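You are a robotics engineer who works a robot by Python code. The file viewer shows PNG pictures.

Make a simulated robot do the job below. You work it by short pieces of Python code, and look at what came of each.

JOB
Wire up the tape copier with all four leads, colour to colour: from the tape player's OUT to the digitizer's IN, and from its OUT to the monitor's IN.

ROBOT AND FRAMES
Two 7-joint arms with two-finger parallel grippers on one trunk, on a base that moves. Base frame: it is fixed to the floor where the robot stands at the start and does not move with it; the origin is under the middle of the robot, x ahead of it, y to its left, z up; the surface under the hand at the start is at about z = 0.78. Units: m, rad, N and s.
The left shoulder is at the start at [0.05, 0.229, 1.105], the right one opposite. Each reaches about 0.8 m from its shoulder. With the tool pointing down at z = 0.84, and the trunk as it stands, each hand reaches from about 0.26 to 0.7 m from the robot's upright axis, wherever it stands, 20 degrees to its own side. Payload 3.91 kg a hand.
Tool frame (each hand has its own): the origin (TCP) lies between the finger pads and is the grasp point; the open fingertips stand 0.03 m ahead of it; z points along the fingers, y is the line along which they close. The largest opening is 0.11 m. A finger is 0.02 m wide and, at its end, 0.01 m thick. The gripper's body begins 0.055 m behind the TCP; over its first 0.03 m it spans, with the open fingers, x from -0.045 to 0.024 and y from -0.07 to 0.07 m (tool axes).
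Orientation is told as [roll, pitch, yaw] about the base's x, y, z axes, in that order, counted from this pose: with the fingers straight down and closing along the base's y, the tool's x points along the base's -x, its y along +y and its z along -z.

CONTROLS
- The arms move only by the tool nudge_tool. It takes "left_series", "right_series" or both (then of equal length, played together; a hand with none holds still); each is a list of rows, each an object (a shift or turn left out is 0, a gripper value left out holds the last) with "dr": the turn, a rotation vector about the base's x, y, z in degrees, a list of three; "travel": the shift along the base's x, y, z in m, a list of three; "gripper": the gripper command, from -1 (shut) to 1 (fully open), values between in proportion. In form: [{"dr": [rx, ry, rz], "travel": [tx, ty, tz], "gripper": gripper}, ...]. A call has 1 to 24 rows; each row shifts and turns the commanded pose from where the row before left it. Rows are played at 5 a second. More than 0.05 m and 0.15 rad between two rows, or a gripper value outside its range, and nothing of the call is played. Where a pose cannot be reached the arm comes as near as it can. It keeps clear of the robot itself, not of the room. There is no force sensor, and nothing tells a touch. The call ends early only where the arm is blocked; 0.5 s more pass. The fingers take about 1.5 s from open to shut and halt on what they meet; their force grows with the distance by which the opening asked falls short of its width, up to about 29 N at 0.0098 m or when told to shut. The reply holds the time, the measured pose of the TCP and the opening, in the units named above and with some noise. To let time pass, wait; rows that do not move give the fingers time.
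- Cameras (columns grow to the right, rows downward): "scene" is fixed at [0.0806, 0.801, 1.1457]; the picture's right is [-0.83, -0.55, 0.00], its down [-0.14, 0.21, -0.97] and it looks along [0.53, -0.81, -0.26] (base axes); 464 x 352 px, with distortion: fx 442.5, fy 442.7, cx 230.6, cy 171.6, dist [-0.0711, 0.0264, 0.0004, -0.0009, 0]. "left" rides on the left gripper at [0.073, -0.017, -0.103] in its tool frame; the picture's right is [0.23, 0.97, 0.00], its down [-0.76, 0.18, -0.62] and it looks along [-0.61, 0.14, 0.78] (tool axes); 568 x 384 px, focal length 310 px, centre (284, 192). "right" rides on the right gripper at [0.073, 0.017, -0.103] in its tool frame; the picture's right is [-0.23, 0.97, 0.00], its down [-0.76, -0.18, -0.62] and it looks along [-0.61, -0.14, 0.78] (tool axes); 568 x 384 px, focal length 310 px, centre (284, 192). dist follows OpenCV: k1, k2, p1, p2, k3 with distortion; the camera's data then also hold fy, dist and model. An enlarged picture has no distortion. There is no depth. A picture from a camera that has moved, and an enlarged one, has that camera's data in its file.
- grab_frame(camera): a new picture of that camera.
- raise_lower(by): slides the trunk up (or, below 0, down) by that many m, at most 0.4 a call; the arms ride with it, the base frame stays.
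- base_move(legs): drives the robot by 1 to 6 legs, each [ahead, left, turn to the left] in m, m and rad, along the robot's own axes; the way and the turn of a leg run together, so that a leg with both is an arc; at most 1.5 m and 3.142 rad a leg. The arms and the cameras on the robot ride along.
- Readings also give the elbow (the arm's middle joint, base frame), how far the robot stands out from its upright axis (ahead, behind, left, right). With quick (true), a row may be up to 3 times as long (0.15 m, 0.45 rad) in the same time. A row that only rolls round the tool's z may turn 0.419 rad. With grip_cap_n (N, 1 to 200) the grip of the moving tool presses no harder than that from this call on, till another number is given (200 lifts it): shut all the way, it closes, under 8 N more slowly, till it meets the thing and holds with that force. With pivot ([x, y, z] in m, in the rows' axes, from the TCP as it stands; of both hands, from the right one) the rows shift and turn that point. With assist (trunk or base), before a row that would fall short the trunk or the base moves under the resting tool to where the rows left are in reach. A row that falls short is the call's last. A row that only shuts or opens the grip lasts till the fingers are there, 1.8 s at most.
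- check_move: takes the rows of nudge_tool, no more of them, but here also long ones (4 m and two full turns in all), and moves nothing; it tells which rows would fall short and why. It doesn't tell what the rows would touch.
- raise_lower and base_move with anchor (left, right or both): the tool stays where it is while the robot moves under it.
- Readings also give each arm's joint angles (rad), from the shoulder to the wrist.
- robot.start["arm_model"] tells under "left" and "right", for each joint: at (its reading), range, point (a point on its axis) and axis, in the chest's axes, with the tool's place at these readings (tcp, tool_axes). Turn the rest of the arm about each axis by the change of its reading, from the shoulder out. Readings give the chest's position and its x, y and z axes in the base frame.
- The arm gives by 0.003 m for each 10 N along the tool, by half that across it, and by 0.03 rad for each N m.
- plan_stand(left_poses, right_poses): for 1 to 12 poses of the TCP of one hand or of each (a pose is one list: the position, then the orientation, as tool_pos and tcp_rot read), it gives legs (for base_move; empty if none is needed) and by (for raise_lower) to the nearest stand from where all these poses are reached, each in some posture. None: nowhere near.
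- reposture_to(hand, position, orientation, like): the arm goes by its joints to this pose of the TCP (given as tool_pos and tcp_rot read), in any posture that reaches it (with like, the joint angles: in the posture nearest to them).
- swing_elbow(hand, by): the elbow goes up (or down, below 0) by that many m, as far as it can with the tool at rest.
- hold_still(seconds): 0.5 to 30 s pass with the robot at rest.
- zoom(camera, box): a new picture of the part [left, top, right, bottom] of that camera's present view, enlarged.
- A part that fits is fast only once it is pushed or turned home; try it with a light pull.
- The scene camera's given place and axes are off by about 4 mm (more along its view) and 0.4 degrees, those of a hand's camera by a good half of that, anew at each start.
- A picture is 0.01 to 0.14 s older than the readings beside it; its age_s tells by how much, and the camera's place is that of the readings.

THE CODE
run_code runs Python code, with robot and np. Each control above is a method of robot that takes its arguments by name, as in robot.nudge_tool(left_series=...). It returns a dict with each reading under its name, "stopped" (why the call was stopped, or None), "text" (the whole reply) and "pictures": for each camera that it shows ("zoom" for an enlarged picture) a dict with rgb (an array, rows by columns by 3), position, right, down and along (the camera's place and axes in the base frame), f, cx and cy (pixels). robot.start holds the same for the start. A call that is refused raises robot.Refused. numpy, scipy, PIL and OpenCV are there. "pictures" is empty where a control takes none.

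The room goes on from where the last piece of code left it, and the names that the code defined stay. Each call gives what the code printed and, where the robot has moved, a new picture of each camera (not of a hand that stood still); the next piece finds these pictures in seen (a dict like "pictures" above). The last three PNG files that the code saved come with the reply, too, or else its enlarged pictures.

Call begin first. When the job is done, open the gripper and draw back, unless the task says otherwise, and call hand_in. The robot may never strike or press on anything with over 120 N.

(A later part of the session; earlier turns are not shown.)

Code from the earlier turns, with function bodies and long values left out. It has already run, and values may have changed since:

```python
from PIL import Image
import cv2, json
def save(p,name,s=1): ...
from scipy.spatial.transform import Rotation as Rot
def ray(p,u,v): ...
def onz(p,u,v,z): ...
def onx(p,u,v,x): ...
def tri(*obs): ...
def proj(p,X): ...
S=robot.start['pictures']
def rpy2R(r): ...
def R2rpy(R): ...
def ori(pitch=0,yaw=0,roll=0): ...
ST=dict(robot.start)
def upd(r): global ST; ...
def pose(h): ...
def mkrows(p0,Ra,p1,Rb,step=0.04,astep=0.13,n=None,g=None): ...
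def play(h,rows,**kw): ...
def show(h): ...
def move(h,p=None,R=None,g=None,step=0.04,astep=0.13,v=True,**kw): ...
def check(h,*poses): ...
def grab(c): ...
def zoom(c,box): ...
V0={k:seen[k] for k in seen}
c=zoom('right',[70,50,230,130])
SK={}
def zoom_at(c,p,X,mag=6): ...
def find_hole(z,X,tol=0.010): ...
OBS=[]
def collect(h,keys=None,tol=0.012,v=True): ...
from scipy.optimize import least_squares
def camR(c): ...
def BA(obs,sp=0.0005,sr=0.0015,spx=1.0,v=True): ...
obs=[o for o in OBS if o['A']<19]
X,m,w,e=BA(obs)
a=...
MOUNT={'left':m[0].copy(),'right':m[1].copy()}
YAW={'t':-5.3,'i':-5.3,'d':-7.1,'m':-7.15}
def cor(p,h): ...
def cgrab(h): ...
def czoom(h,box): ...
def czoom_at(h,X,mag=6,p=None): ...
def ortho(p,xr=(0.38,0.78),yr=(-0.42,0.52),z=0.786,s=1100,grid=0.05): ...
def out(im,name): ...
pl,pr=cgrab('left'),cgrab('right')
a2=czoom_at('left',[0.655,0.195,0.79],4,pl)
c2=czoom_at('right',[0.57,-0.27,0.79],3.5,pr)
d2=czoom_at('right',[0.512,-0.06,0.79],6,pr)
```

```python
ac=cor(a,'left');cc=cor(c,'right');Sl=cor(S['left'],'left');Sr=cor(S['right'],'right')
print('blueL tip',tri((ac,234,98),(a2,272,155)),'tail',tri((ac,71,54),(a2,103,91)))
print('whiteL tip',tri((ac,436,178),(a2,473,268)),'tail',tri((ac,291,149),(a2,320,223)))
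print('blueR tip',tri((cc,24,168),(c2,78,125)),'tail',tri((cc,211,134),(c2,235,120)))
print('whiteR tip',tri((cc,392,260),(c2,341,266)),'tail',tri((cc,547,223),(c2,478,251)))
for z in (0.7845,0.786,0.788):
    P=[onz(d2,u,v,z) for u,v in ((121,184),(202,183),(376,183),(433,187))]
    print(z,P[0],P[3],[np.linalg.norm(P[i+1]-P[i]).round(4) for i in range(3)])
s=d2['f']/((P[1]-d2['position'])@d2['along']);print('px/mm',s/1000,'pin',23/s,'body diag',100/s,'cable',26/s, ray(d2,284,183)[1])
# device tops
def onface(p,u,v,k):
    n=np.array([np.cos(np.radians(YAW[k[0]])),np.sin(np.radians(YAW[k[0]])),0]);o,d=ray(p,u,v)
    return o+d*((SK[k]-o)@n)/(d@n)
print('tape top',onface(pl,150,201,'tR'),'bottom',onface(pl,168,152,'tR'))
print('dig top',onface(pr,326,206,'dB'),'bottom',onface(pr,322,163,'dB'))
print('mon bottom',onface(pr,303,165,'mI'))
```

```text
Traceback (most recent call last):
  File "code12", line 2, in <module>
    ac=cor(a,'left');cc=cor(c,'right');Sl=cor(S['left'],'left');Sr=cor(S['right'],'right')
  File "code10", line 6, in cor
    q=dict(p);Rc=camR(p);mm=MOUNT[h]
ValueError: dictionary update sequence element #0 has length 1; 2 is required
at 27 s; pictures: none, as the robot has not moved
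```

```python
ac=dict(V0['left']);ac.update(f=992.2,cx=284+39*3.2,cy=192+82*3.2);ac=cor(ac,'left')
cc=cor(c,'right');Sl=cor(S['left'],'left');Sr=cor(S['right'],'right')
print('blueL tip',tri((ac,234,98),(a2,272,155)),'tail',tri((ac,71,54),(a2,103,91)))
print('whiteL tip',tri((ac,436,178),(a2,473,268)),'tail',tri((ac,291,149),(a2,320,223)))
print('blueR tip',tri((cc,24,168),(c2,78,125)),'tail',tri((cc,211,134),(c2,235,120)))
print('whiteR tip',tri((cc,392,260),(c2,341,266)),'tail',tri((cc,547,223),(c2,478,251)))
for z in (0.7845,0.786,0.788):
    P=[onz(d2,u,v,z) for u,v in ((121,184),(202,183),(376,183),(433,187))]
    print(z,P[0],P[3],[np.linalg.norm(P[i+1]-P[i]).round(4) for i in range(3)])
s=d2['f']/((P[1]-d2['position'])@d2['along']);print('px/mm',s/1000,'pin',23/s,'body diag',100/s,'cable',26/s, ray(d2,284,183)[1])
def axis(k):
    return np.array([np.cos(np.radians(YAW[k[0]])),np.sin(np.radians(YAW[k[0]])),0])
def onface(p,u,v,k):
    n=axis(k);o,d=ray(p,u,v)
    return o+d*((SK[k]-o)@n)/(d@n)
print('tape top',onface(pl,150,201,'tR'),'bottom',onface(pl,168,152,'tR'))
print('dig top',onface(pr,326,206,'dB'),'bottom',onface(pr,322,163,'dB'))
print('mon bottom',onface(pr,303,165,'mI'))
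```

```text
blueL tip (array([0.6436, 0.1884, 0.7867]), array([0.0006, 0.0006])) tail (array([0.6332, 0.138 , 0.7864]), array([0.0007, 0.0007]))
whiteL tip (array([0.6727, 0.2569, 0.7857]), array([0.0007, 0.0007])) tail (array([0.6662, 0.2057, 0.7862]), array([0.0006, 0.0006]))
blueR tip (array([ 0.5302, -0.326 ,  0.7863]), array([0.0002, 0.0002])) tail (array([ 0.5416, -0.2752,  0.7861]), array([0.0006, 0.0006]))
whiteR tip (array([ 0.6058, -0.2651,  0.7874]), array([0.0002, 0.0002])) tail (array([ 0.6114, -0.2133,  0.7884]), array([0.0003, 0.0003]))
0.7845 [ 0.5061 -0.0859  0.7845] [ 0.5191 -0.0345  0.7845] [np.float64(0.0137), np.float64(0.0295), np.float64(0.0099)]
0.786 [ 0.5055 -0.086   0.786 ] [ 0.5185 -0.0349  0.786 ] [np.float64(0.0136), np.float64(0.0294), np.float64(0.0098)]
0.788 [ 0.5048 -0.0863  0.788 ] [ 0.5176 -0.0354  0.788 ] [np.float64(0.0135), np.float64(0.0292), np.float64(0.0098)]
px/mm 6.027591229999172 pin 0.003815786293790059 body diag 0.01659037519039156 cable 0.0043134975495018055 [ 0.3647  0.1778 -0.914 ]
tape top [0.703  0.1222 0.875 ] bottom [0.7026 0.1186 0.7898]
dig top [ 0.6697 -0.1282  0.8668] bottom [ 0.6703 -0.1236  0.7881]
mon bottom [ 0.6667 -0.1497  0.7886]
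at 27 s; pictures: none, as the robot has not moved
```

```python
ZP=0.7865
def gpose(C,yaw,lean=0,pitch=-30,dz=0.0005,da=0.0):
    d=np.array([np.cos(np.radians(yaw)),np.sin(np.radians(yaw)),0])
    R=Rot.from_rotvec(d*np.radians(lean)).as_matrix()@ori(pitch,yaw)
    return np.array(C)+d*da+[0,0,dz]-0.03*R[:,2],R
def P6(pr): return list(pr[0])+list(R2rpy(pr[1]))
LP={'blueL':gpose([0.638,0.161,ZP],78,-5),'whiteL':gpose([0.625,0.229,ZP],80),'yelL':gpose([0.624,0.403,ZP],75),'redL':gpose([0.509,0.368,ZP],85)}
for k in ('tR','tW','tY','dB'): LP[k]=gpose(SK[k]-0.012*axis(k),YAW[k[0]])
RP={'blueR':gpose([0.536,-0.298,ZP],-102),'whiteR':gpose([0.60,-0.02,ZP],-100),'yelR':gpose([0.512,-0.058,ZP],-104),'redR':gpose([0.457,-0.104,ZP],-100)}
for k in ('dR','dW','dY','mI'): RP[k]=gpose(SK[k]-0.012*axis(k),YAW[k[0]])
for k,v in LP.items(): print(k,end=': ');check('left',v)
for k,v in RP.items(): print(k,end=': ');check('right',v)
print(robot.plan_stand(left_poses=[P6(v) for v in LP.values()],right_poses=[P6(v) for v in RP.values()])['text'])
def gcmd(w): return float(np.clip(w/0.11*2-1,-1,1))
def grip(h,w,**kw):
    r=play(h,[{'gripper':gcmd(w)}],**kw);print(h,'width',ST[h+'_width']);return r
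grip('left',0.014);grip('right',0.014)
fl=czoom('left',[210,60,370,200]);fr=czoom('right',[200,60,360,200])
```

```text
blueL: every row is in reach
whiteL: every row is in reach
yelL: every row is in reach
redL: every row is in reach
tR: every row is in reach
tW: every row is in reach
tY: every row is in reach
dB: every row is in reach
blueR: every row is in reach
whiteR: right hand would fall short: row 1 (row 1: joint 2 at its end (1 is at the shoulder); short by 0.046 m and 0.279 rad; no clear posture reaches the last pose from here; it does with the base 0.1 m ahead and 0.0 to the left and the trunk moved by -0.15; it does with the tool turned by [0.314, -0.384, 0.192] rad about the base axes; with assist the robot looks for a place from which the rows are in reach)
yelR: every row is in reach
redR: every row is in reach
dR: every row is in reach
dW: every row is in reach
dY: right hand would fall short: row 1 (row 1: joint 2 at its end (1 is at the shoulder); short by 0.012 m and 0.017 rad; no clear posture reaches the last pose from here; it does with the base 0.1 m ahead and 0.0 to the left; it does with the tool turned by [0.279, -0.401, 0.192] rad about the base axes; with assist the robot looks for a place from which the rows are in reach)
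mI: every row is in reach
legs: [[0.225, 0.0, 0.0]]
by: 0.0
left width 0.0141
right width 0.0137
at 30 s; pictures: scene, right, left, 215_zoom.png, 216_zoom.png
```

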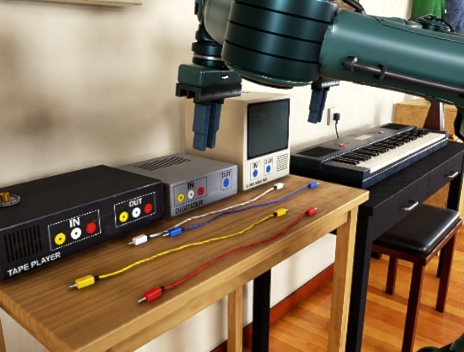

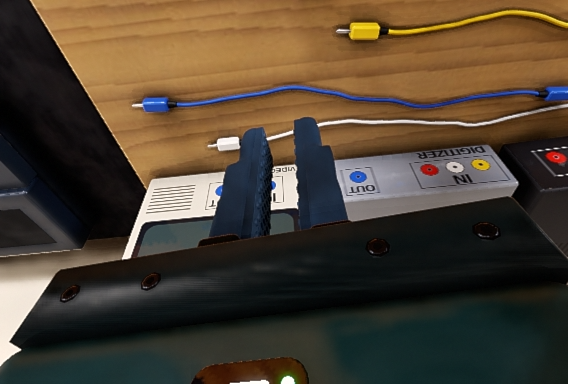

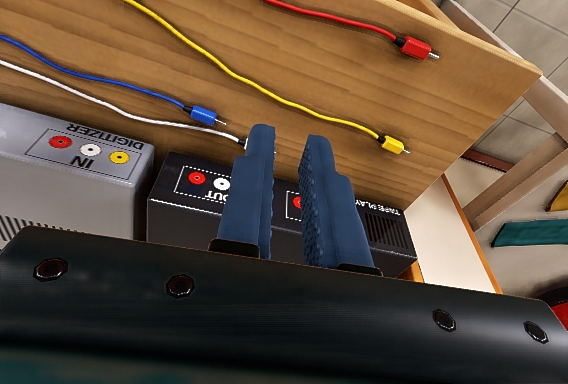

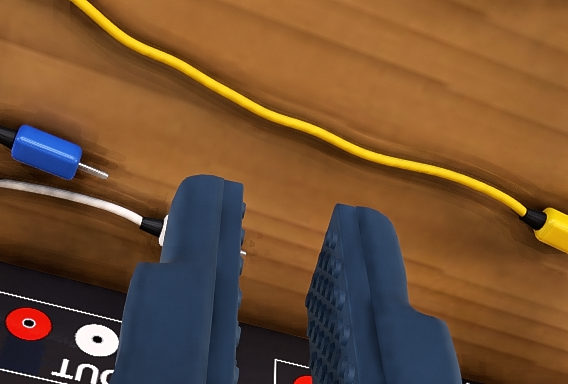

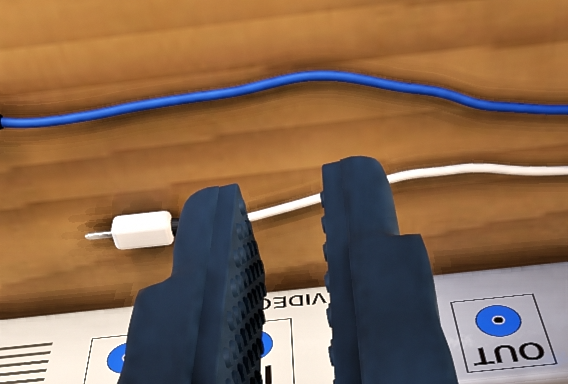

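```python
CT={}
for h in ('left','right'):
    p=robot.start['pictures'][h];P=np.array(robot.start[h+'_tool_pos']);R=rpy2R(robot.start[h+'_tcp_rot'])
    print(h,R.T@(p['position']-P),(R.T@camR(p)).T)
    p=cgrab(h);P,R=pose(h)
    print(h,'cor',R.T@(p['position']-P),(R.T@camR(p)).T)
    CT[h]=(R.T@(p['position']-P),R.T@camR(p))
def toolcam(p,h):
    q=dict(p);q['position']=CT[h][0];q['right'],q['down'],q['along']=CT[h][1].T;return q
def draw(p,segs,col=(0,255,0),im=None):
    im=np.ascontiguousarray(p['rgb']).copy() if im is None else im
    for a_,b_ in segs:
        A=(proj(p,a_)-0.5)*16;B=(proj(p,b_)-0.5)*16
        cv2.line(im,tuple(int(x) for x in A),tuple(int(x) for x in B),col,1,cv2.LINE_AA,4)
    return im
def boxsegs(lo,hi,P=np.zeros(3),R=np.eye(3)):
    import itertools
    V=list(itertools.product(*zip(lo,hi)));s=[]
    for i,a_ in enumerate(V):
        for b_ in V[i+1:]:
            if sum(x!=y for x,y in zip(a_,b_))==1: s.append((P+R@np.array(a_),P+R@np.array(b_)))
    return s
segs=boxsegs([-.01,.007,0.0],[.01,.017,.03])+boxsegs([-.01,-.017,0.0],[.01,-.007,.03])
out(np.hstack([draw(toolcam(fl,'left'),segs),draw(toolcam(fr,'right'),segs)]),'f.png')
tl=toolcam(cgrab('left'),'left')
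print(onz(tl,24,227,-0.055),onz(tl,530,291,-0.055))
```

```text
left [ 0.0733 -0.0171 -0.0997] [[ 0.2257  0.9742 -0.0007]
 [-0.7623  0.1761 -0.6229]
 [-0.6067  0.1411  0.7823]]
left cor [ 0.0737 -0.0197 -0.0949] [[ 0.2234  0.9747 -0.0016]
 [-0.7612  0.1734 -0.6249]
 [-0.6088  0.1408  0.7807]]
right [ 0.0723  0.0173 -0.1036] [[-0.2261  0.9741  0.0028]
 [-0.7607 -0.1748 -0.6251]
 [-0.6084 -0.1434  0.7805]]
right cor [ 0.0763  0.0179 -0.1058] [[-0.2271  0.9739 -0.0045]
 [-0.7594 -0.1799 -0.6252]
 [-0.6097 -0.1386  0.7804]]
[ 0.0242 -0.0565 -0.055 ] [ 0.0273  0.0471 -0.055 ]
at 30 s; pictures: f.png
```

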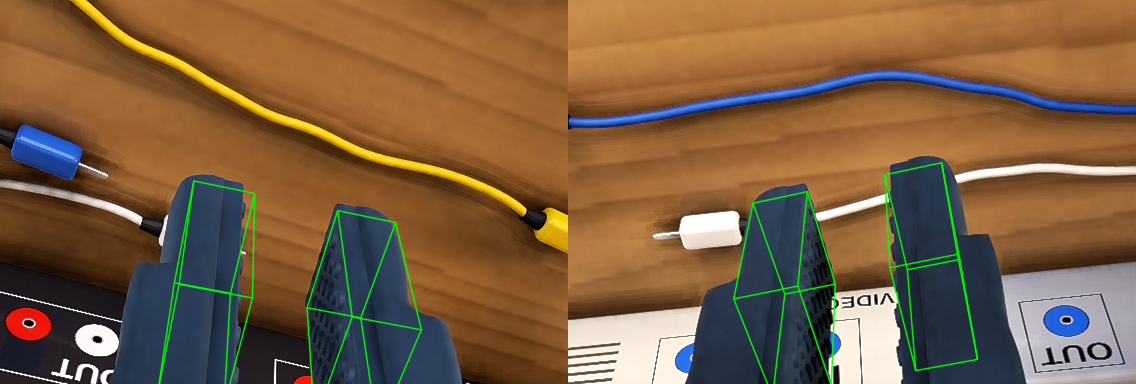

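```python
import time
D={'left':[],'right':[]}
for i in range(16):
    upd(robot.hold_still(seconds=0.5))
    for h in D:
        p=grab(h);P,R=pose(h)
        D[h].append(np.concatenate([P,ST[h+'_tcp_rot'],p['position'],R.T@(p['position']-P),Rot.from_matrix(R.T@camR(p)).as_rotvec(),ST[h+'_joint angles']]))
for h in D:
    A=np.array(D[h]);print(h);print(A.mean(0));print(A.std(0)*1000)
print(ST['text'])
```

```text
left
[ 0.5006  0.2374  1.0207  0.005  -0.14    0.001   0.414   0.2188  1.1108  0.0732 -0.018  -0.1014 -0.5698 -0.4511  1.2876  1.822   0.84   -1.588
  1.684  -1.494   1.632  -2.295 ]
[0.     0.     0.     0.     0.     0.     0.     0.     0.     0.     0.     0.     0.0132 0.0113 0.0122 0.     0.     0.     0.     0.     0.
 0.    ]
right
[ 0.4706 -0.1407  1.0176  0.001  -0.137  -0.004   0.3833 -0.1231  1.1096  0.074   0.0173 -0.103  -0.481  -0.6023  1.7249  1.873   0.654  -1.641
  1.773  -1.436   1.573  -2.025 ]
[0.     0.039  0.039  0.     0.     0.     0.     0.     0.     0.0053 0.039  0.0387 0.0281 0.0225 0.0122 0.     0.     0.     0.     0.     0.
 0.    ]
clock: 38.2
left_tool_pos: [0.5006, 0.2374, 1.0207]
left_tcp_rot: [0.005, -0.14, 0.001]
left_width: 0.0141
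left_joint angles: [1.822, 0.84, -1.588, 1.684, -1.494, 1.632, -2.295]
left_elbow: [0.2635, 0.4463, 1.1601]
right_tool_pos: [0.4706, -0.1407, 1.0176]
right_tcp_rot: [0.001, -0.137, -0.004]
right_width: 0.0137
right_joint angles: [1.873, 0.654, -1.641, 1.773, -1.436, 1.573, -2.025]
right_elbow: [0.2975, -0.4058, 1.1814]
trunk travel left (down, up): [-0.325, 0.178]
robot x, y, heading: [-0.0003, -0.0028, 0.001]
stands out: [0.537, 0.295, 0.509, 0.463]
chest position: [0.0001, 0.0004, 1.1062]
chest axes: [[1.0, 0.0, 0.0], [0.0, 1.0, 0.0], [0.0, 0.0, 1.0]]
at 38 s; pictures: scene
```

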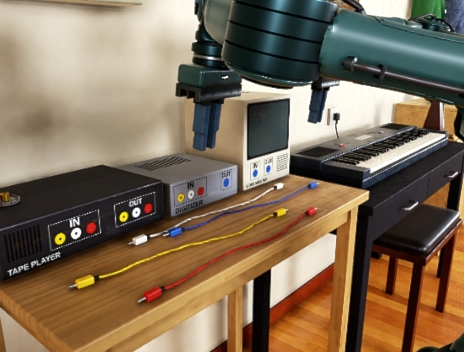

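```python
NOMR={'left':np.array([[0.2272,0.9738,0],[-0.7615,0.1777,-0.6233],[-0.607,0.1416,0.782]]).T,'right':np.array([[-0.2272,0.9738,0],[-0.7615,-0.1777,-0.6233],[-0.607,-0.1416,0.782]]).T}
NOMP={'left':np.array([0.073,-0.017,-0.103]),'right':np.array([0.073,0.017,-0.103])}
for h in NOMR:
    U,_,Vt=np.linalg.svd(NOMR[h]);NOMR[h]=U@Vt
    CT[h]=(NOMP[h]+NOMR[h]@MOUNT[h][:3],NOMR[h]@Rot.from_rotvec(MOUNT[h][3:]).as_matrix())
print(CT)
CMD={h:list(pose(h)) for h in ('left','right')}
GW={'left':0.014,'right':0.014}
def sync(h,k=1.0):
    P,R=pose(h);C=CMD[h]
    C[0]=C[0]+k*(P-C[0]);C[1]=Rot.from_rotvec(k*Rot.from_matrix(R@C[1].T).as_rotvec()).as_matrix()@C[1]
def err(h):
    P,R=pose(h);return (P-CMD[h][0])*1000,np.degrees(Rot.from_matrix(R@CMD[h][1].T).as_rotvec())
def path(h,wps,step=0.03,astep=0.12,blend=0.25,v=True,**kw):
    p0,Ra=CMD[h];rows=[]
    for p,R in wps:
        p=p0 if p is None else np.array(p,float);R=Ra if R is None else R
        rows+=mkrows(p0,Ra,p,R,step,astep);p0,Ra=p,R
    r=play(h,rows,**kw);CMD[h]=[p0,Ra]
    e=err(h)
    if v: print(h,'cmd',p0,np.degrees(R2rpy(Ra)).round(1),'err mm',e[0].round(1),'deg',e[1].round(1),'w',ST[h+'_width'],'q',np.array(ST[h+'_joint angles']).round(2))
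    if r.get('stopped') or 'short' in r['text']:
        print(r['text']);sync(h);raise RuntimeError('stopped')
    if blend: sync(h,blend)
    return r
def mv(h,p=None,R=None,**kw): return path(h,[(p,R)],**kw)
def rel(h,d,step=0.01,**kw): return path(h,[(CMD[h][0]+np.array(d),None)],step=step,blend=0,**kw)
mv('right',[0.42,-0.33,1.02],ori(-15,-20))
grip('left',0.026)
P,R=gpose([0.638,0.161,ZP],78,-5)
path('left',[([0.55,0.18,0.96],ori(-25,50)),(P+[-0.02,0,0.10],R),(P+[0,0,0.05],R)])
```

```text
{'left': (array([ 0.0735, -0.0187, -0.0965]), array([[ 0.2236, -0.7623, -0.6073],
       [ 0.9747,  0.1745,  0.1398],
       [-0.0006, -0.6232,  0.782 ]])), 'right': (array([ 0.0753,  0.0176, -0.1058]), array([[-0.2263, -0.7605, -0.6087],
       [ 0.9741, -0.178 , -0.1397],
       [-0.0021, -0.6245,  0.781 ]]))}
right cmd [ 0.42 -0.33  1.02] [  0. -15. -20.] err mm [0.5 0.6 1.5] deg [0.  0.  0.6] w 0.0137 q [ 1.92  1.24 -1.64  2.06 -1.59  1.64 -2.  ]
left width 0.0259
left cmd [0.6327 0.1468 0.8629] [ -5.8 -29.9  80.9] err mm [ 2.1  1.3 -3. ] deg [ 0.1 -0.1  0.1] w 0.0259 q [ 1.51  0.06 -1.8   0.75 -1.94  1.55 -1.01]
at 44 s; pictures: scene, right, left
```

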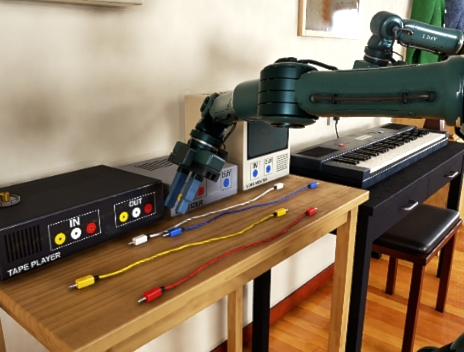

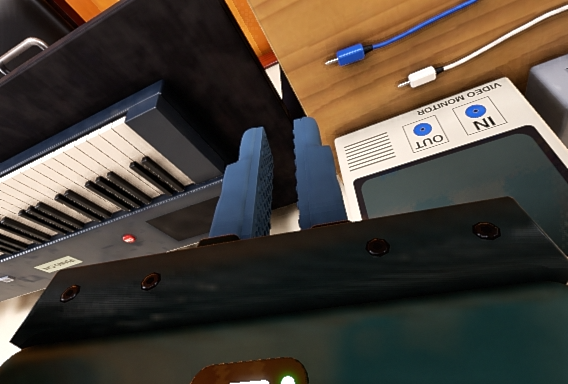

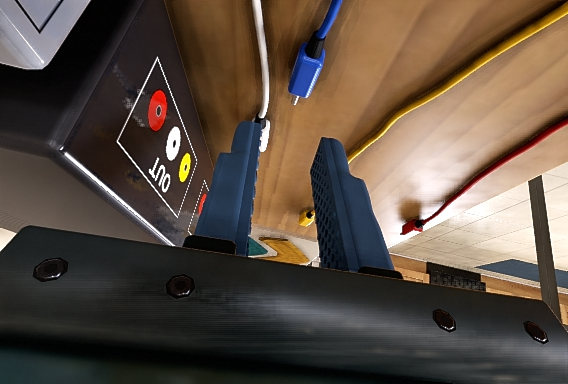

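```python
def plugsegs(C,d,up=(0,0,1)):
    d=np.array(d,float);d/=np.linalg.norm(d);y=np.cross(up,d);y/=np.linalg.norm(y);z=np.cross(d,y);R=np.c_[d,y,z];C=np.array(C)
    s=boxsegs([-.0143,-.007,-.007],[.0143,.007,.007],C,R)
    s+=[(C+d*.014,C+d*.028),(C-d*.014,C-d*.024)]
    s+=[(C+d*.028-y*.002,C+d*.028+y*.002),(C-d*.024-y*.0025,C-d*.024+y*.0025)]
    return s
def dirv(yaw): return np.array([np.cos(np.radians(yaw)),np.sin(np.radians(yaw)),0])
z=czoom_at('left',[0.638,0.161,ZP],3)
s1=zoom('scene',[110,120,260,250])
out(np.hstack([z['rgb'],draw(z,plugsegs([0.638,0.161,ZP],dirv(78)))]),'a.png');save(s1,'b.png',1.5)
```

```text
at 44 s; pictures: a.png, b.png
```

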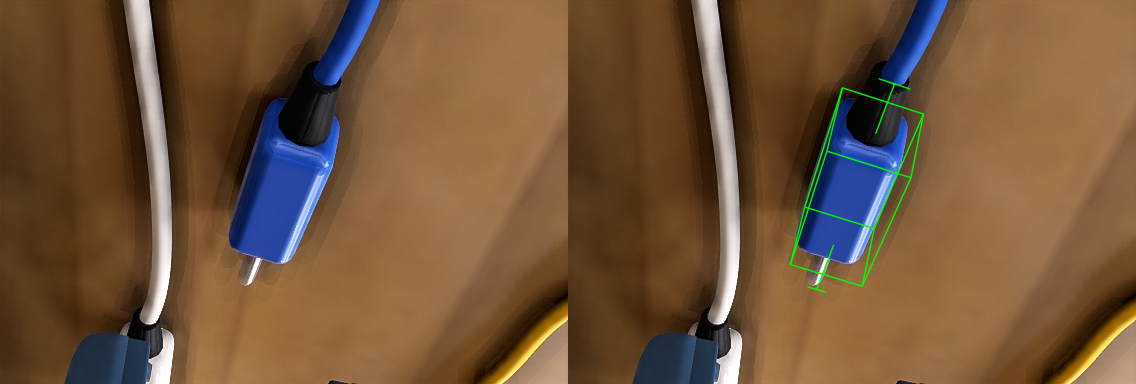

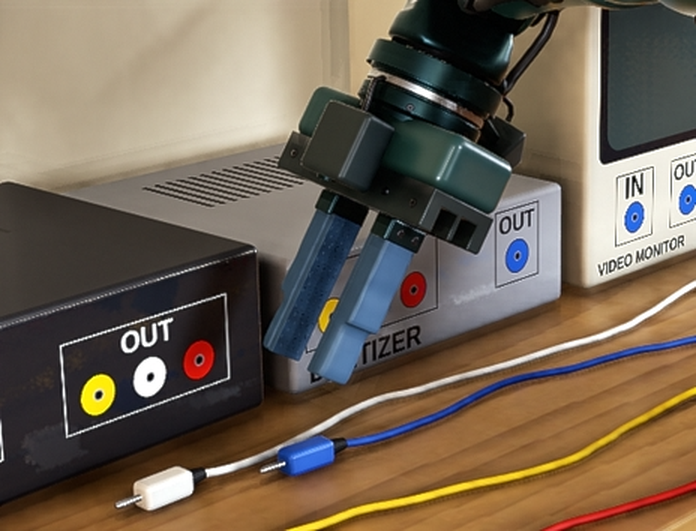

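```python
DEV={'tape':('tR',-0.045,0.32,0.877),'dig':('dB',-0.048,0.196,0.869),'mon':('mI',-0.14,0.054,1.02)}
def boxpts(lo,hi,n=7):
    return np.array(np.meshgrid(*[np.linspace(l,h,n) for l,h in zip(lo,hi)])).reshape(3,-1).T
def clear(h,P,R,w=0.026):
    parts={'body':boxpts([-.045,-.07,-.085],[.024,.07,-.055],9),'wrist':boxpts([-.045,-.045,-.2],[.045,.045,-.085]),
      'cam':boxpts(NOMP[h]+[-.022,-.025,-.025],NOMP[h]+[.022,.025,.015]),'fing':np.vstack([boxpts([-.01,-w/2-.011,.0],[.01,w/2+.011,.03]),boxpts([-.01,-w/2-.018,-.055],[.01,w/2+.018,.01])])}
    o={}
    for n_,pts in parts.items():
        W=P+pts@R.T;best=(W[:,2].min()-0.7795,'table')
        for dn,(k,y0,y1,zt) in DEV.items():
            a_=axis(k);t_=np.array([-a_[1],a_[0],0]);X_=(W-SK[k])@a_;Y_=(W-SK[k])@t_
            q=np.c_[-X_,np.maximum(y0-Y_,Y_-y1),W[:,2]-zt]
            d=np.linalg.norm(np.maximum(q,0),axis=1)+np.minimum(q.max(1),0)
            if d.min()<best[0]: best=(d.min(),dn)
        o[n_]=(round(float(best[0])*1000,1),best[1])
    return o
Cb=np.array([0.6385,0.1608,ZP])
for lean in (-5,-7,-9):
    for dz in (0.002,0.003):
        print(lean,dz,clear('left',*gpose(Cb,78,lean,dz=dz),w=0.024))
P,R=gpose(Cb,78,-7,dz=0.003)
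grip('left',0.024)
mv('left',P+[0,0,0.02],R,step=0.01)
z=czoom_at('left',Cb+[0,0,0.01],3)
s1=zoom('scene',[120,170,230,255])
tz=toolcam(z,'left')
out(np.hstack([z['rgb'],draw(z,plugsegs(Cb,dirv(78)))]),'a.png');save(s1,'b.png',1.5)
```

```text
-5 0.002 {'body': (7.2, 'dig'), 'wrist': (37.0, 'dig'), 'cam': (40.5, 'dig'), 'fing': (2.0, 'table')}
-5 0.003 {'body': (7.2, 'dig'), 'wrist': (37.0, 'dig'), 'cam': (40.5, 'dig'), 'fing': (3.0, 'table')}
-7 0.002 {'body': (10.1, 'dig'), 'wrist': (39.8, 'dig'), 'cam': (43.3, 'dig'), 'fing': (1.2, 'table')}
-7 0.003 {'body': (10.1, 'dig'), 'wrist': (39.9, 'dig'), 'cam': (43.3, 'dig'), 'fing': (2.2, 'table')}
-9 0.002 {'body': (12.8, 'dig'), 'wrist': (42.7, 'dig'), 'cam': (45.9, 'dig'), 'fing': (0.5, 'table')}
-9 0.003 {'body': (12.8, 'dig'), 'wrist': (42.8, 'dig'), 'cam': (45.9, 'dig'), 'fing': (1.5, 'table')}
left width 0.0237
left cmd [0.6323 0.1468 0.8353] [ -8.1 -29.8  82. ] err mm [ 1.3 -0.8  0.7] deg [-0.   0.2  0.3] w 0.0237 q [ 1.47  0.06 -1.82  0.76 -1.97  1.5  -0.97]
at 46 s; pictures: scene, left, a.png, b.png
```

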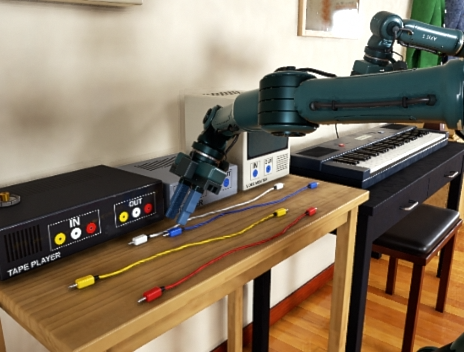

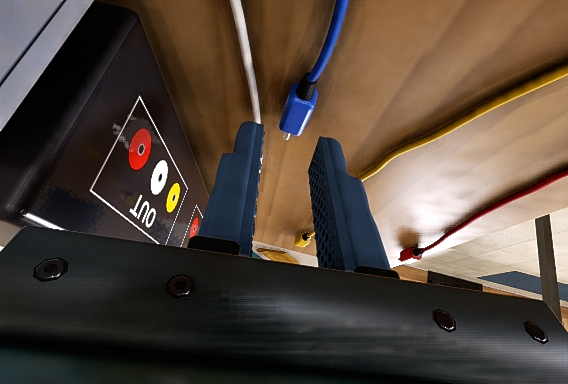

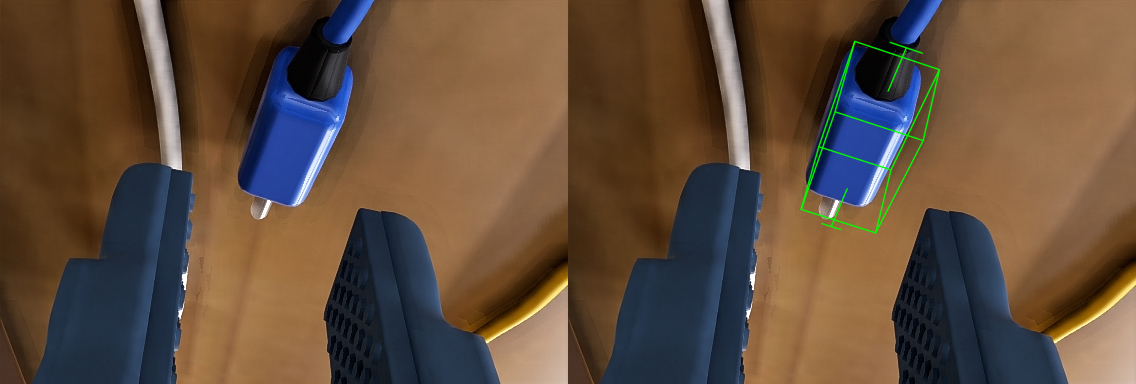

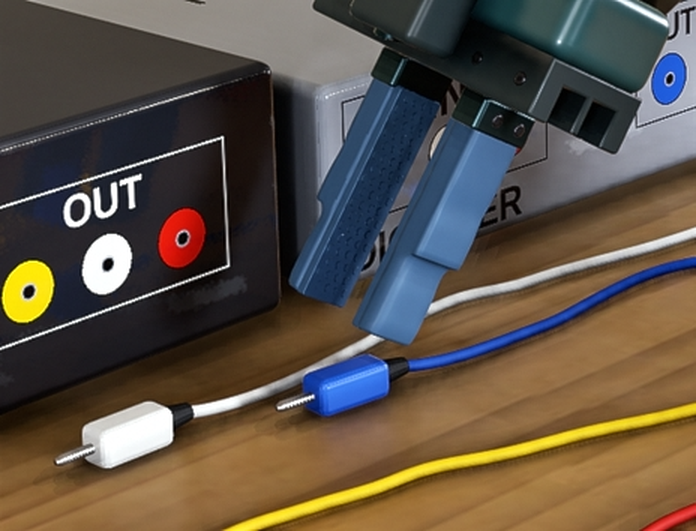

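```python
rel('left',[0.0003,0,-0.0207],step=0.007)
z=czoom('left',[200,70,380,190])
s1=zoom('scene',[140,200,215,257])
save(z,'a.png');save(s1,'b.png',1.5)
```

```text
left cmd [0.6329 0.1466 0.8148] [ -8.  -29.7  82.1] err mm [-0.5  0.3 -0.8] deg [-0.   0.2  0.1] w 0.0237 q [ 1.43  0.04 -1.83  0.71 -1.98  1.46 -0.97]
at 47 s; pictures: scene, left, a.png, b.png
```

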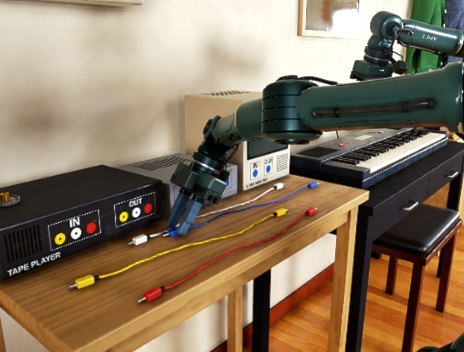

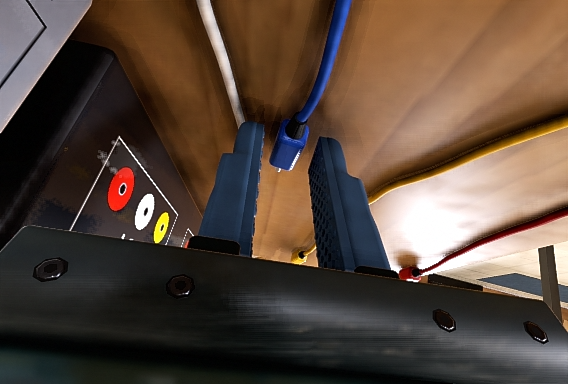

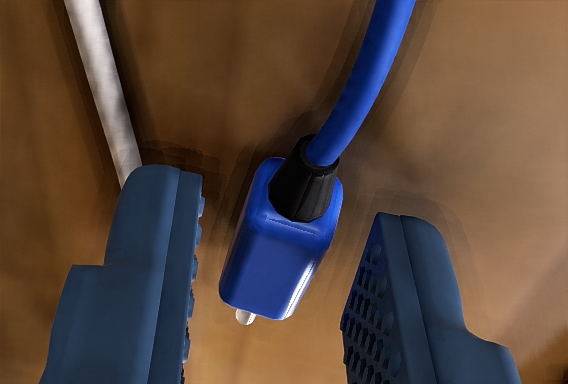

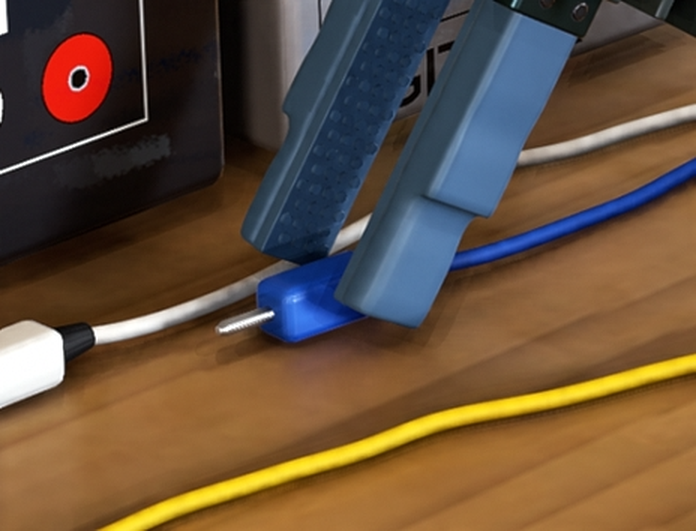

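```python
rel('left',[0.0003,0.001,-0.0015])
grip('left',0.016);grip('left',0.0)
s0=zoom('scene',[140,200,215,257])
rel('left',[-0.003,0,0.025],step=0.007)
z=czoom('left',[230,100,344,177])
s1=zoom('scene',[140,190,215,247])
save(z,'a.png');out(np.hstack([s0['rgb'],s1['rgb']]),'b.png')
```

```text
left cmd [0.6332 0.1476 0.8133] [ -8.  -29.7  82.1] err mm [ 1.9  0.2 -0.5] deg [-0.   0.2  0.1] w 0.0237 q [ 1.43  0.04 -1.83  0.7  -1.98  1.46 -0.98]
left width 0.0159
left width 0.0119
left cmd [0.6302 0.1476 0.8383] [ -8.  -29.7  82.1] err mm [ 0.9 -0.4  0.9] deg [-0.   0.2  0.1] w 0.0118 q [ 1.48  0.08 -1.82  0.79 -1.96  1.51 -0.96]
at 50 s; pictures: scene, left, a.png, b.png
```

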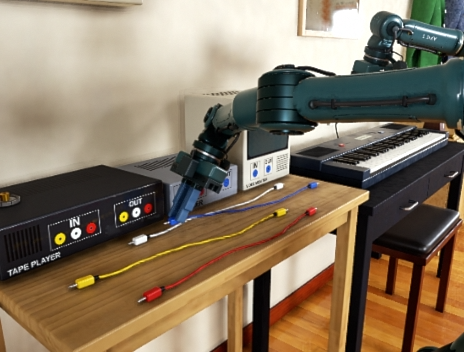

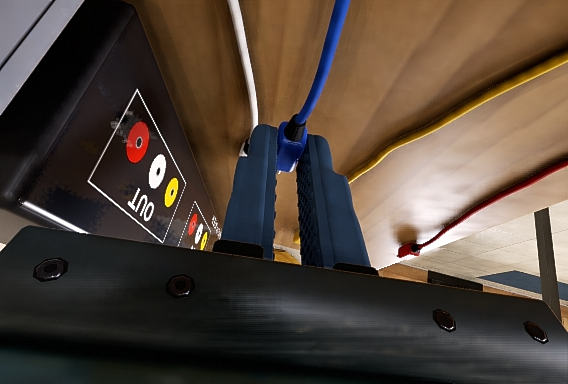

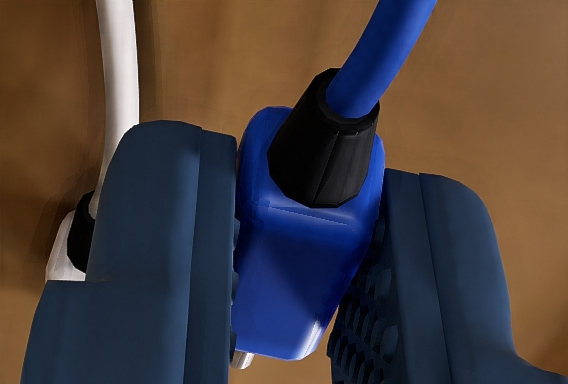

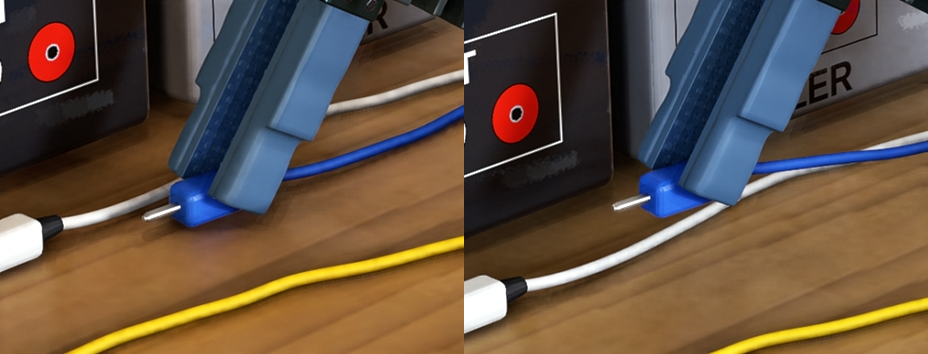

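```python
Rb=ori(-30,YAW['d'])
path('left',[([0.615,0.13,0.90],None),([0.60,0.04,0.96],ori(-30,60)),([0.58,-0.05,0.97],ori(-30,30))],step=0.02,astep=0.08)
```

```text
left cmd [ 0.58 -0.05  0.97] [  0. -30.  30.] err mm [ 0.  -1.3  2.5] deg [-0.  -0.2 -0. ] w 0.0118 q [ 1.72 -0.15 -1.72  1.   -1.88  1.56 -1.47]
at 54 s; pictures: scene, left
```

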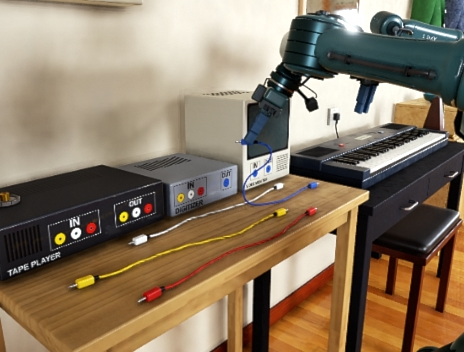

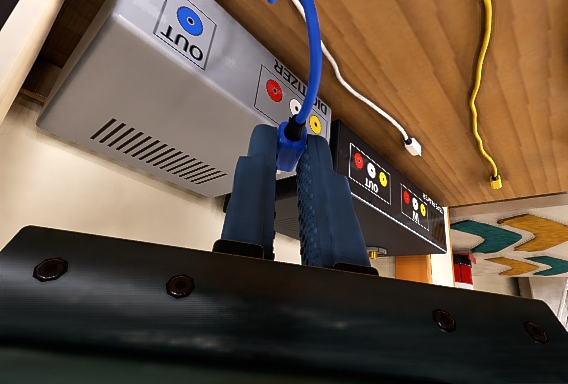

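```python
print(clear('right',np.array([0.50,-0.31,0.95]),ori(-30,25),0.014))
mv('right',[0.50,-0.31,0.95],ori(-30,25))
P,R=gpose(SK['dB']-0.028*axis('dB')-0.04*axis('dB'),YAW['d'],dz=0.002)
print(P,clear('left',P,R))
path('left',[([0.57,-0.07,0.95],Rb),([0.565,-0.075,0.90],Rb),(P,R)],step=0.015,astep=0.08)
```

```text
{'body': (108.0, 'mon'), 'wrist': (131.0, 'mon'), 'cam': (199.2, 'table'), 'fing': (115.9, 'mon')}
right cmd [ 0.5  -0.31  0.95] [  0. -30.  25.] err mm [-0.1  0.3 -3.7] deg [ 0.  -0.3  0.2] w 0.0137 q [ 1.66  1.26 -1.67  1.92 -1.68  1.03 -2.89]
[ 0.5932 -0.0712  0.8514] {'body': (71.2, 'mon'), 'wrist': (88.2, 'mon'), 'cam': (100.7, 'table'), 'fing': (41.0, 'table')}
left cmd [ 0.5932 -0.0712  0.8514] [  0.  -30.   -7.1] err mm [ 1.1 -0.8 -0.3] deg [-0.   0.3 -0. ] w 0.0118 q [ 1.51 -0.04 -1.81  1.08 -2.    1.09 -1.96]
at 59 s; pictures: scene, right, left
```

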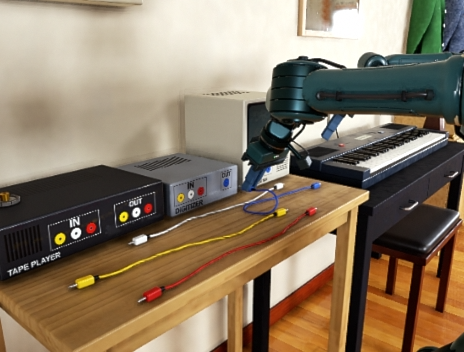

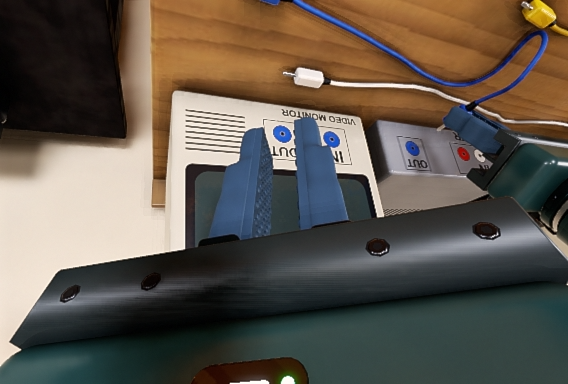

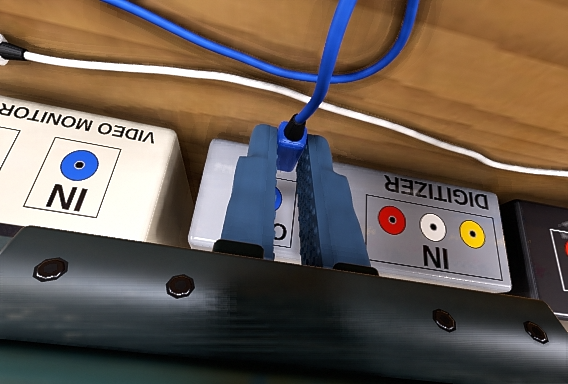

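```python
def applyc(p,x):
    q=dict(p);Rc=camR(p);q['position']=np.array(p['position'])+Rc@x[:3];R2=Rc@Rot.from_rotvec(x[3:]).as_matrix()
    q['right'],q['down'],q['along']=R2.T;return q
MOUNT['scene']=np.zeros(6)
SIZE={'left':(568,384),'right':(568,384),'scene':(464,352)}
def projd(p,X):
    d=np.array(X)-p['position'];z=d@p['along'];a_=d@p['right']/z;b_=d@p['down']/z
    if p.get('dist') is not None:
        r2=a_*a_+b_*b_;k=1+p['dist'][0]*r2+p['dist'][1]*r2*r2;a_*=k;b_*=k
    return np.array([p['cx']+p['f']*a_,p['cy']+p['f']*b_]) if z>0.02 else np.array([-1e3,-1e3])
def zat(c,p,X,mag=6):
    W,H=SIZE[c];u,v=projd(p,X);w=W/mag;h=H/mag
    if not(8<u<W-8 and 8<v<H-8): return None
    l=int(np.clip(u-w/2,0,W-w-1));t=int(np.clip(v-h/2,0,H-h-1))
    z=dict(zoom(c,[l,t,l+int(round(w)),t+int(round(h))]))
    for a_ in ('position','right','down','along'): z[a_]=p[a_]
    return z
DONE=set()
def locate(c,keys=None,tol=0.006,sp=0.0008,sr=0.002,v=True,skip=()):
    p=cgrab(c);ob=[]
    for k in (keys or SK):
        if k in DONE or k in skip: continue
        z=zat(c,p,SK[k])
        if z is None: continue
        f=find_hole(z,SK[k],tol)
        if f is not None and f[2]<20: ob.append((k,z,f))
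    if not ob:
        print(c,'no sockets');return p
    def res(x):
        return np.concatenate([np.concatenate([(proj(applyc(z,x),SK[k])-f[:2])/0.7 for k,z,f in ob]),x/np.array([sp]*3+[sr]*3)])
    s=least_squares(res,np.zeros(6),x_scale=1e-3,loss='soft_l1',f_scale=2)
    if v: print(c,[k for k,_,_ in ob],'corr',(s.x*1000).round(1),'maxres px',(np.abs(s.fun[:-6]).max()*0.7).round(1))
    q=applyc(p,s.x);q['x']=s.x;return q
ps=locate('scene',tol=0.012,sp=0.004,sr=0.006)
pl=locate('left');pr=locate('right')
T0=CMD['left'][0]+CMD['left'][1]@np.array([0,0,0.03])+0.028*axis('dB')-[0,0,0.002]
zs=zat('scene',ps,T0);zl=zat('left',pl,T0);zr=zat('right',pr,T0)
save(zs,'a.png',2);save(zl,'b.png',2);save(zr,'c.png',2)
print(T0,proj(zs,T0)*2,proj(zl,T0)*2,proj(zr,T0)*2)
```

```text
scene ['tR', 'tW', 'tY', 'iR', 'iW', 'iY', 'dY', 'dW', 'dR', 'dB'] corr [ 4.   2.   5.7 -6.7 -1.2 -1.8] maxres px 0.4
left ['dY', 'dW', 'dR', 'mI'] corr [ 0.9 -0.   0.6  0.4 -1.  -0.3] maxres px 0.6
right ['dR', 'dB', 'mI', 'mO'] corr [ 1.   0.3  1.1 -1.  -0.1  0.5] maxres px 0.4
[ 0.6361 -0.0767  0.8234] [476.7118 358.1718] [573.3053 387.223 ] [573.3185 393.3887]
at 59 s; pictures: a.png, b.png, c.png
```

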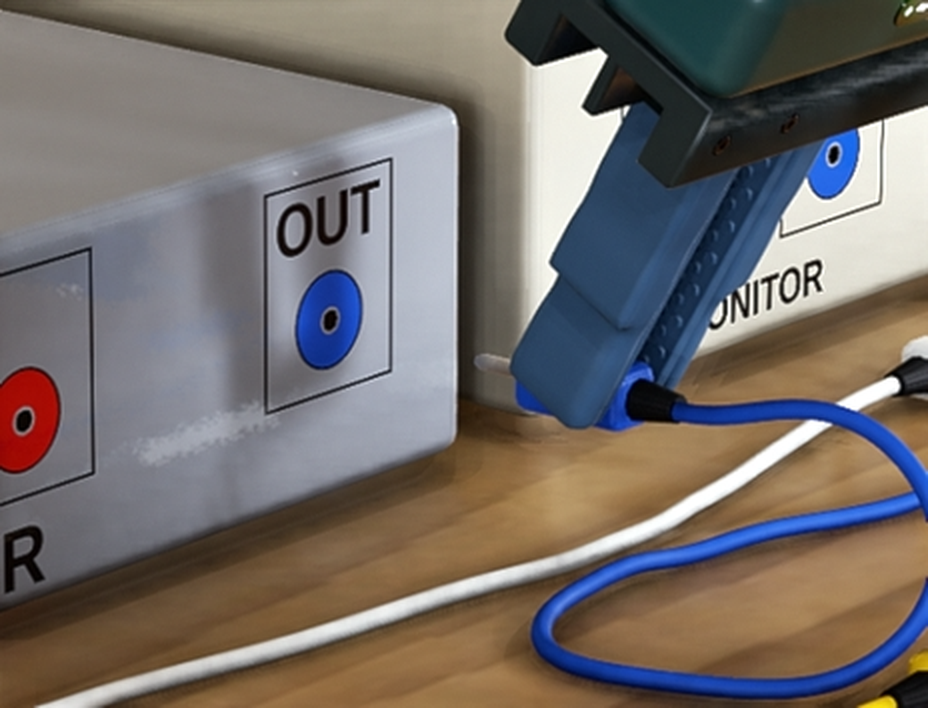

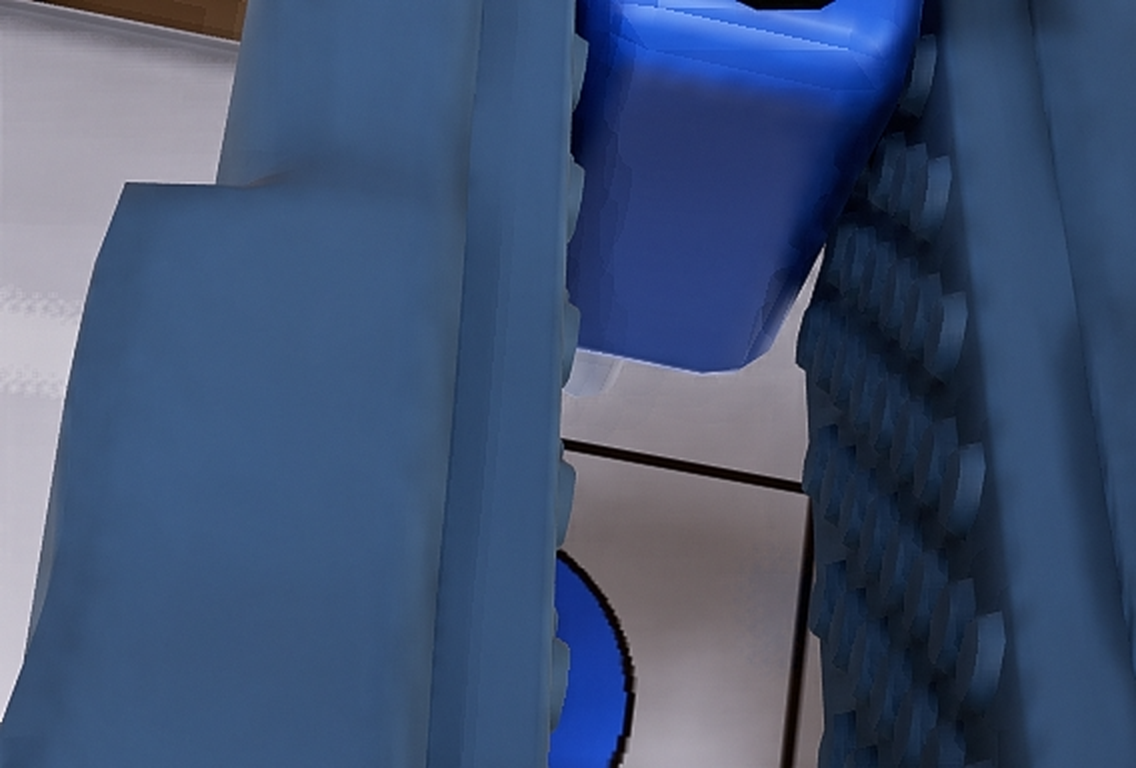

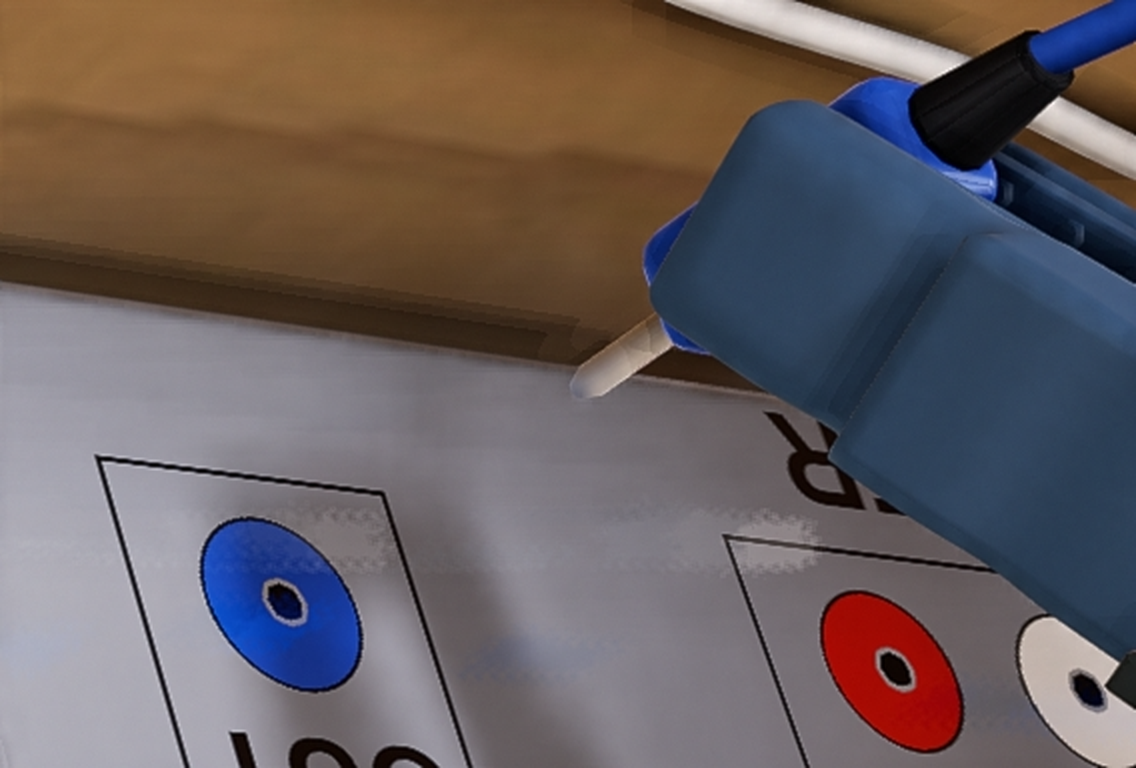

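```python
MOUNT['scene']=ps['x'].copy()
def sframe(k):
    a_=axis(k);return np.c_[a_,[-a_[1],a_[0],0],[0,0,1]]
def relk(X,k): return (sframe(k).T@(X-SK[k])*1000).round(2)
tip,e1=tri((zs,477/2,360/2),(zl,582/2,376/2),(zr,578/2,391/2))
tail,e2=tri((zs,680/2,409/2),(zr,1049/2,52/2))
print(relk(tip,'dB'),e1*1000,relk(tail,'dB'),e2*1000,np.linalg.norm(tip-tail))
d=sframe('dB').T@(tip-tail);print('yaw,pitch up',np.degrees(d[1]/d[0]),np.degrees(d[2]/d[0]))
def tocam(p,X): return camR(p).T@(X-p['position'])
def fromcam(p,x): return p['position']+camR(p)@x
TIPC=tocam(pl,tip);print('tip in tool',CT['left'][0]+CT['left'][1]@TIPC)
```

```text
[-40.08   0.14  -0.38] [0.0275 0.1879 0.1611] [-91.82  -0.34  -0.16] [0.088 0.088] 0.05173341050624313
yaw,pitch up 0.5318990581401086 -0.24222907536123722
tip in tool [-0.023  -0.      0.0438]
at 59 s; pictures: none, as the robot has not moved
```

```python
def relS(h,k,dmm,step=0.01,**kw): return rel(h,sframe(k)@np.array(dmm,float)/1000,step=step,**kw)
def mark(z,pts,s=2,cols=((0,255,0),(255,0,255))):
    im=cv2.resize(np.ascontiguousarray(z['rgb']),None,fx=s,fy=s,interpolation=cv2.INTER_CUBIC)
    for X_,c_ in zip(pts,cols):
        u,v=np.round(proj(z,X_)*s).astype(int)
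        for a_,b_ in (((u-9,v),(u-3,v)),((u+3,v),(u+9,v)),((u,v-9),(u,v-3)),((u,v+3),(u,v+9))): cv2.line(im,tuple(map(int,a_)),tuple(map(int,b_)),c_,1)
    return im
def crop(im,c,w=420,h=340):
    u,v=int(c[0]),int(c[1]);l=int(np.clip(u-w//2,0,im.shape[1]-w));t=int(np.clip(v-h//2,0,im.shape[0]-h));return im[t:t+h,l:l+w]
def inspect(h,k,cams=None,skip=True):
    o='left' if h=='right' else 'right'
    p=locate(h,skip=(k,));T=fromcam(p,TIPC);print('tip rel',k,relk(T,k))
    tiles=[]
    for c_ in (cams or ('scene',o,h)):
        q=p if c_==h else locate(c_,skip=(k,),v=False)
        z=zat(c_,q,SK[k]-0.008*axis(k))
        if z is None: continue
        tiles.append(crop(mark(z,[T,SK[k]]),proj(z,SK[k]-0.008*axis(k))*2,440,400))
    out(np.hstack(tiles),'insp.png');return relk(T,k)
relS('left','dB',[36,-0.14,0.38])
r_=inspect('left','dB')
```

```text
left cmd [ 0.6292 -0.076   0.8517] [ -0.  -29.9  -7.1] err mm [0.5 0.3 0.8] deg [-0.  -0.1  0. ] w 0.0118 q [ 1.48 -0.14 -1.78  0.84 -1.95  1.04 -2.13]
left ['dY', 'dW', 'dR', 'mI'] corr [ 1.5 -0.4  0.4  0.5  0.   0.6] maxres px 0.3
tip rel dB [-4.77  0.49  1.54]
at 61 s; pictures: scene, left, insp.png
```

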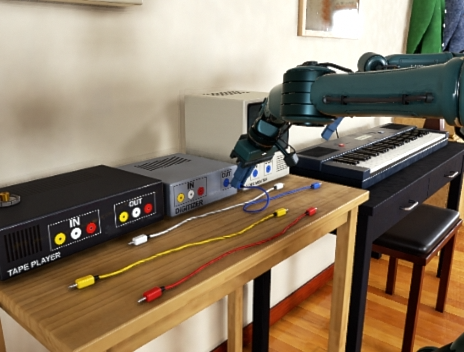

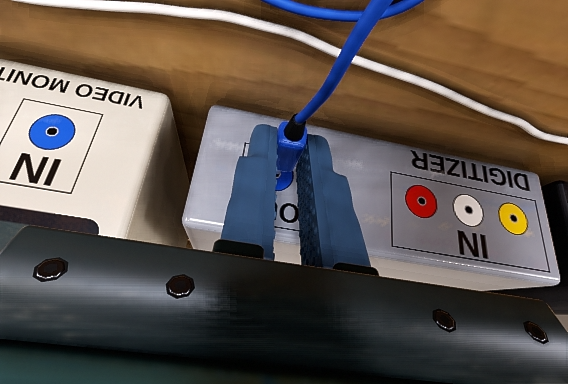

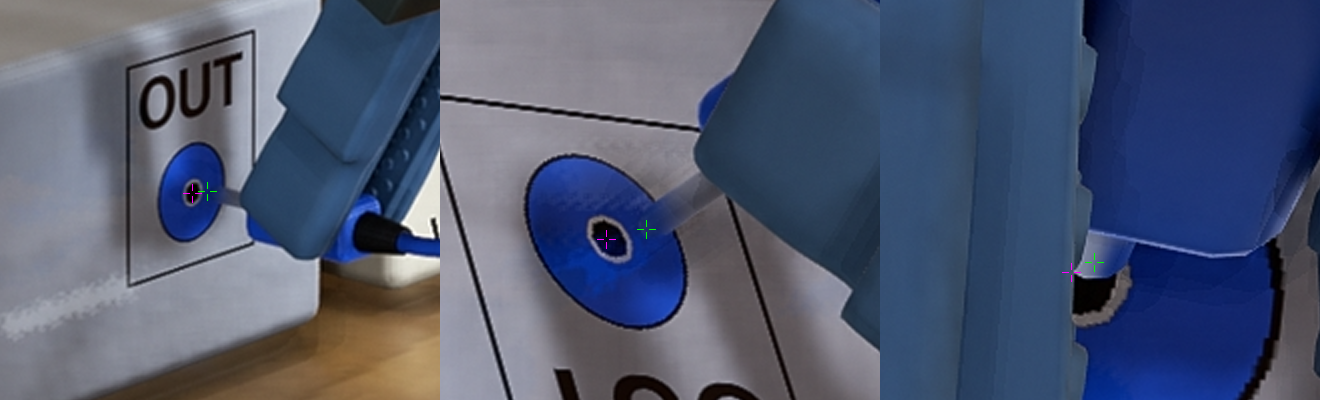

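```python
relS('left','dB',[2,-0.5,-1.5])
r_=inspect('left','dB')
```

```text
left cmd [ 0.6311 -0.0767  0.8502] [ -0.  -29.9  -7.1] err mm [-0.1  1.9 -1. ] deg [-0.  -0.1  0. ] w 0.0118 q [ 1.48 -0.14 -1.78  0.81 -1.94  1.04 -2.14]
left ['dY', 'dW', 'dR', 'mI'] corr [ 0.6 -0.1 -0.5  0.5 -2.   0.3] maxres px 0.5
tip rel dB [-2.5   0.29 -0.35]
at 61 s; pictures: scene, insp.png
```

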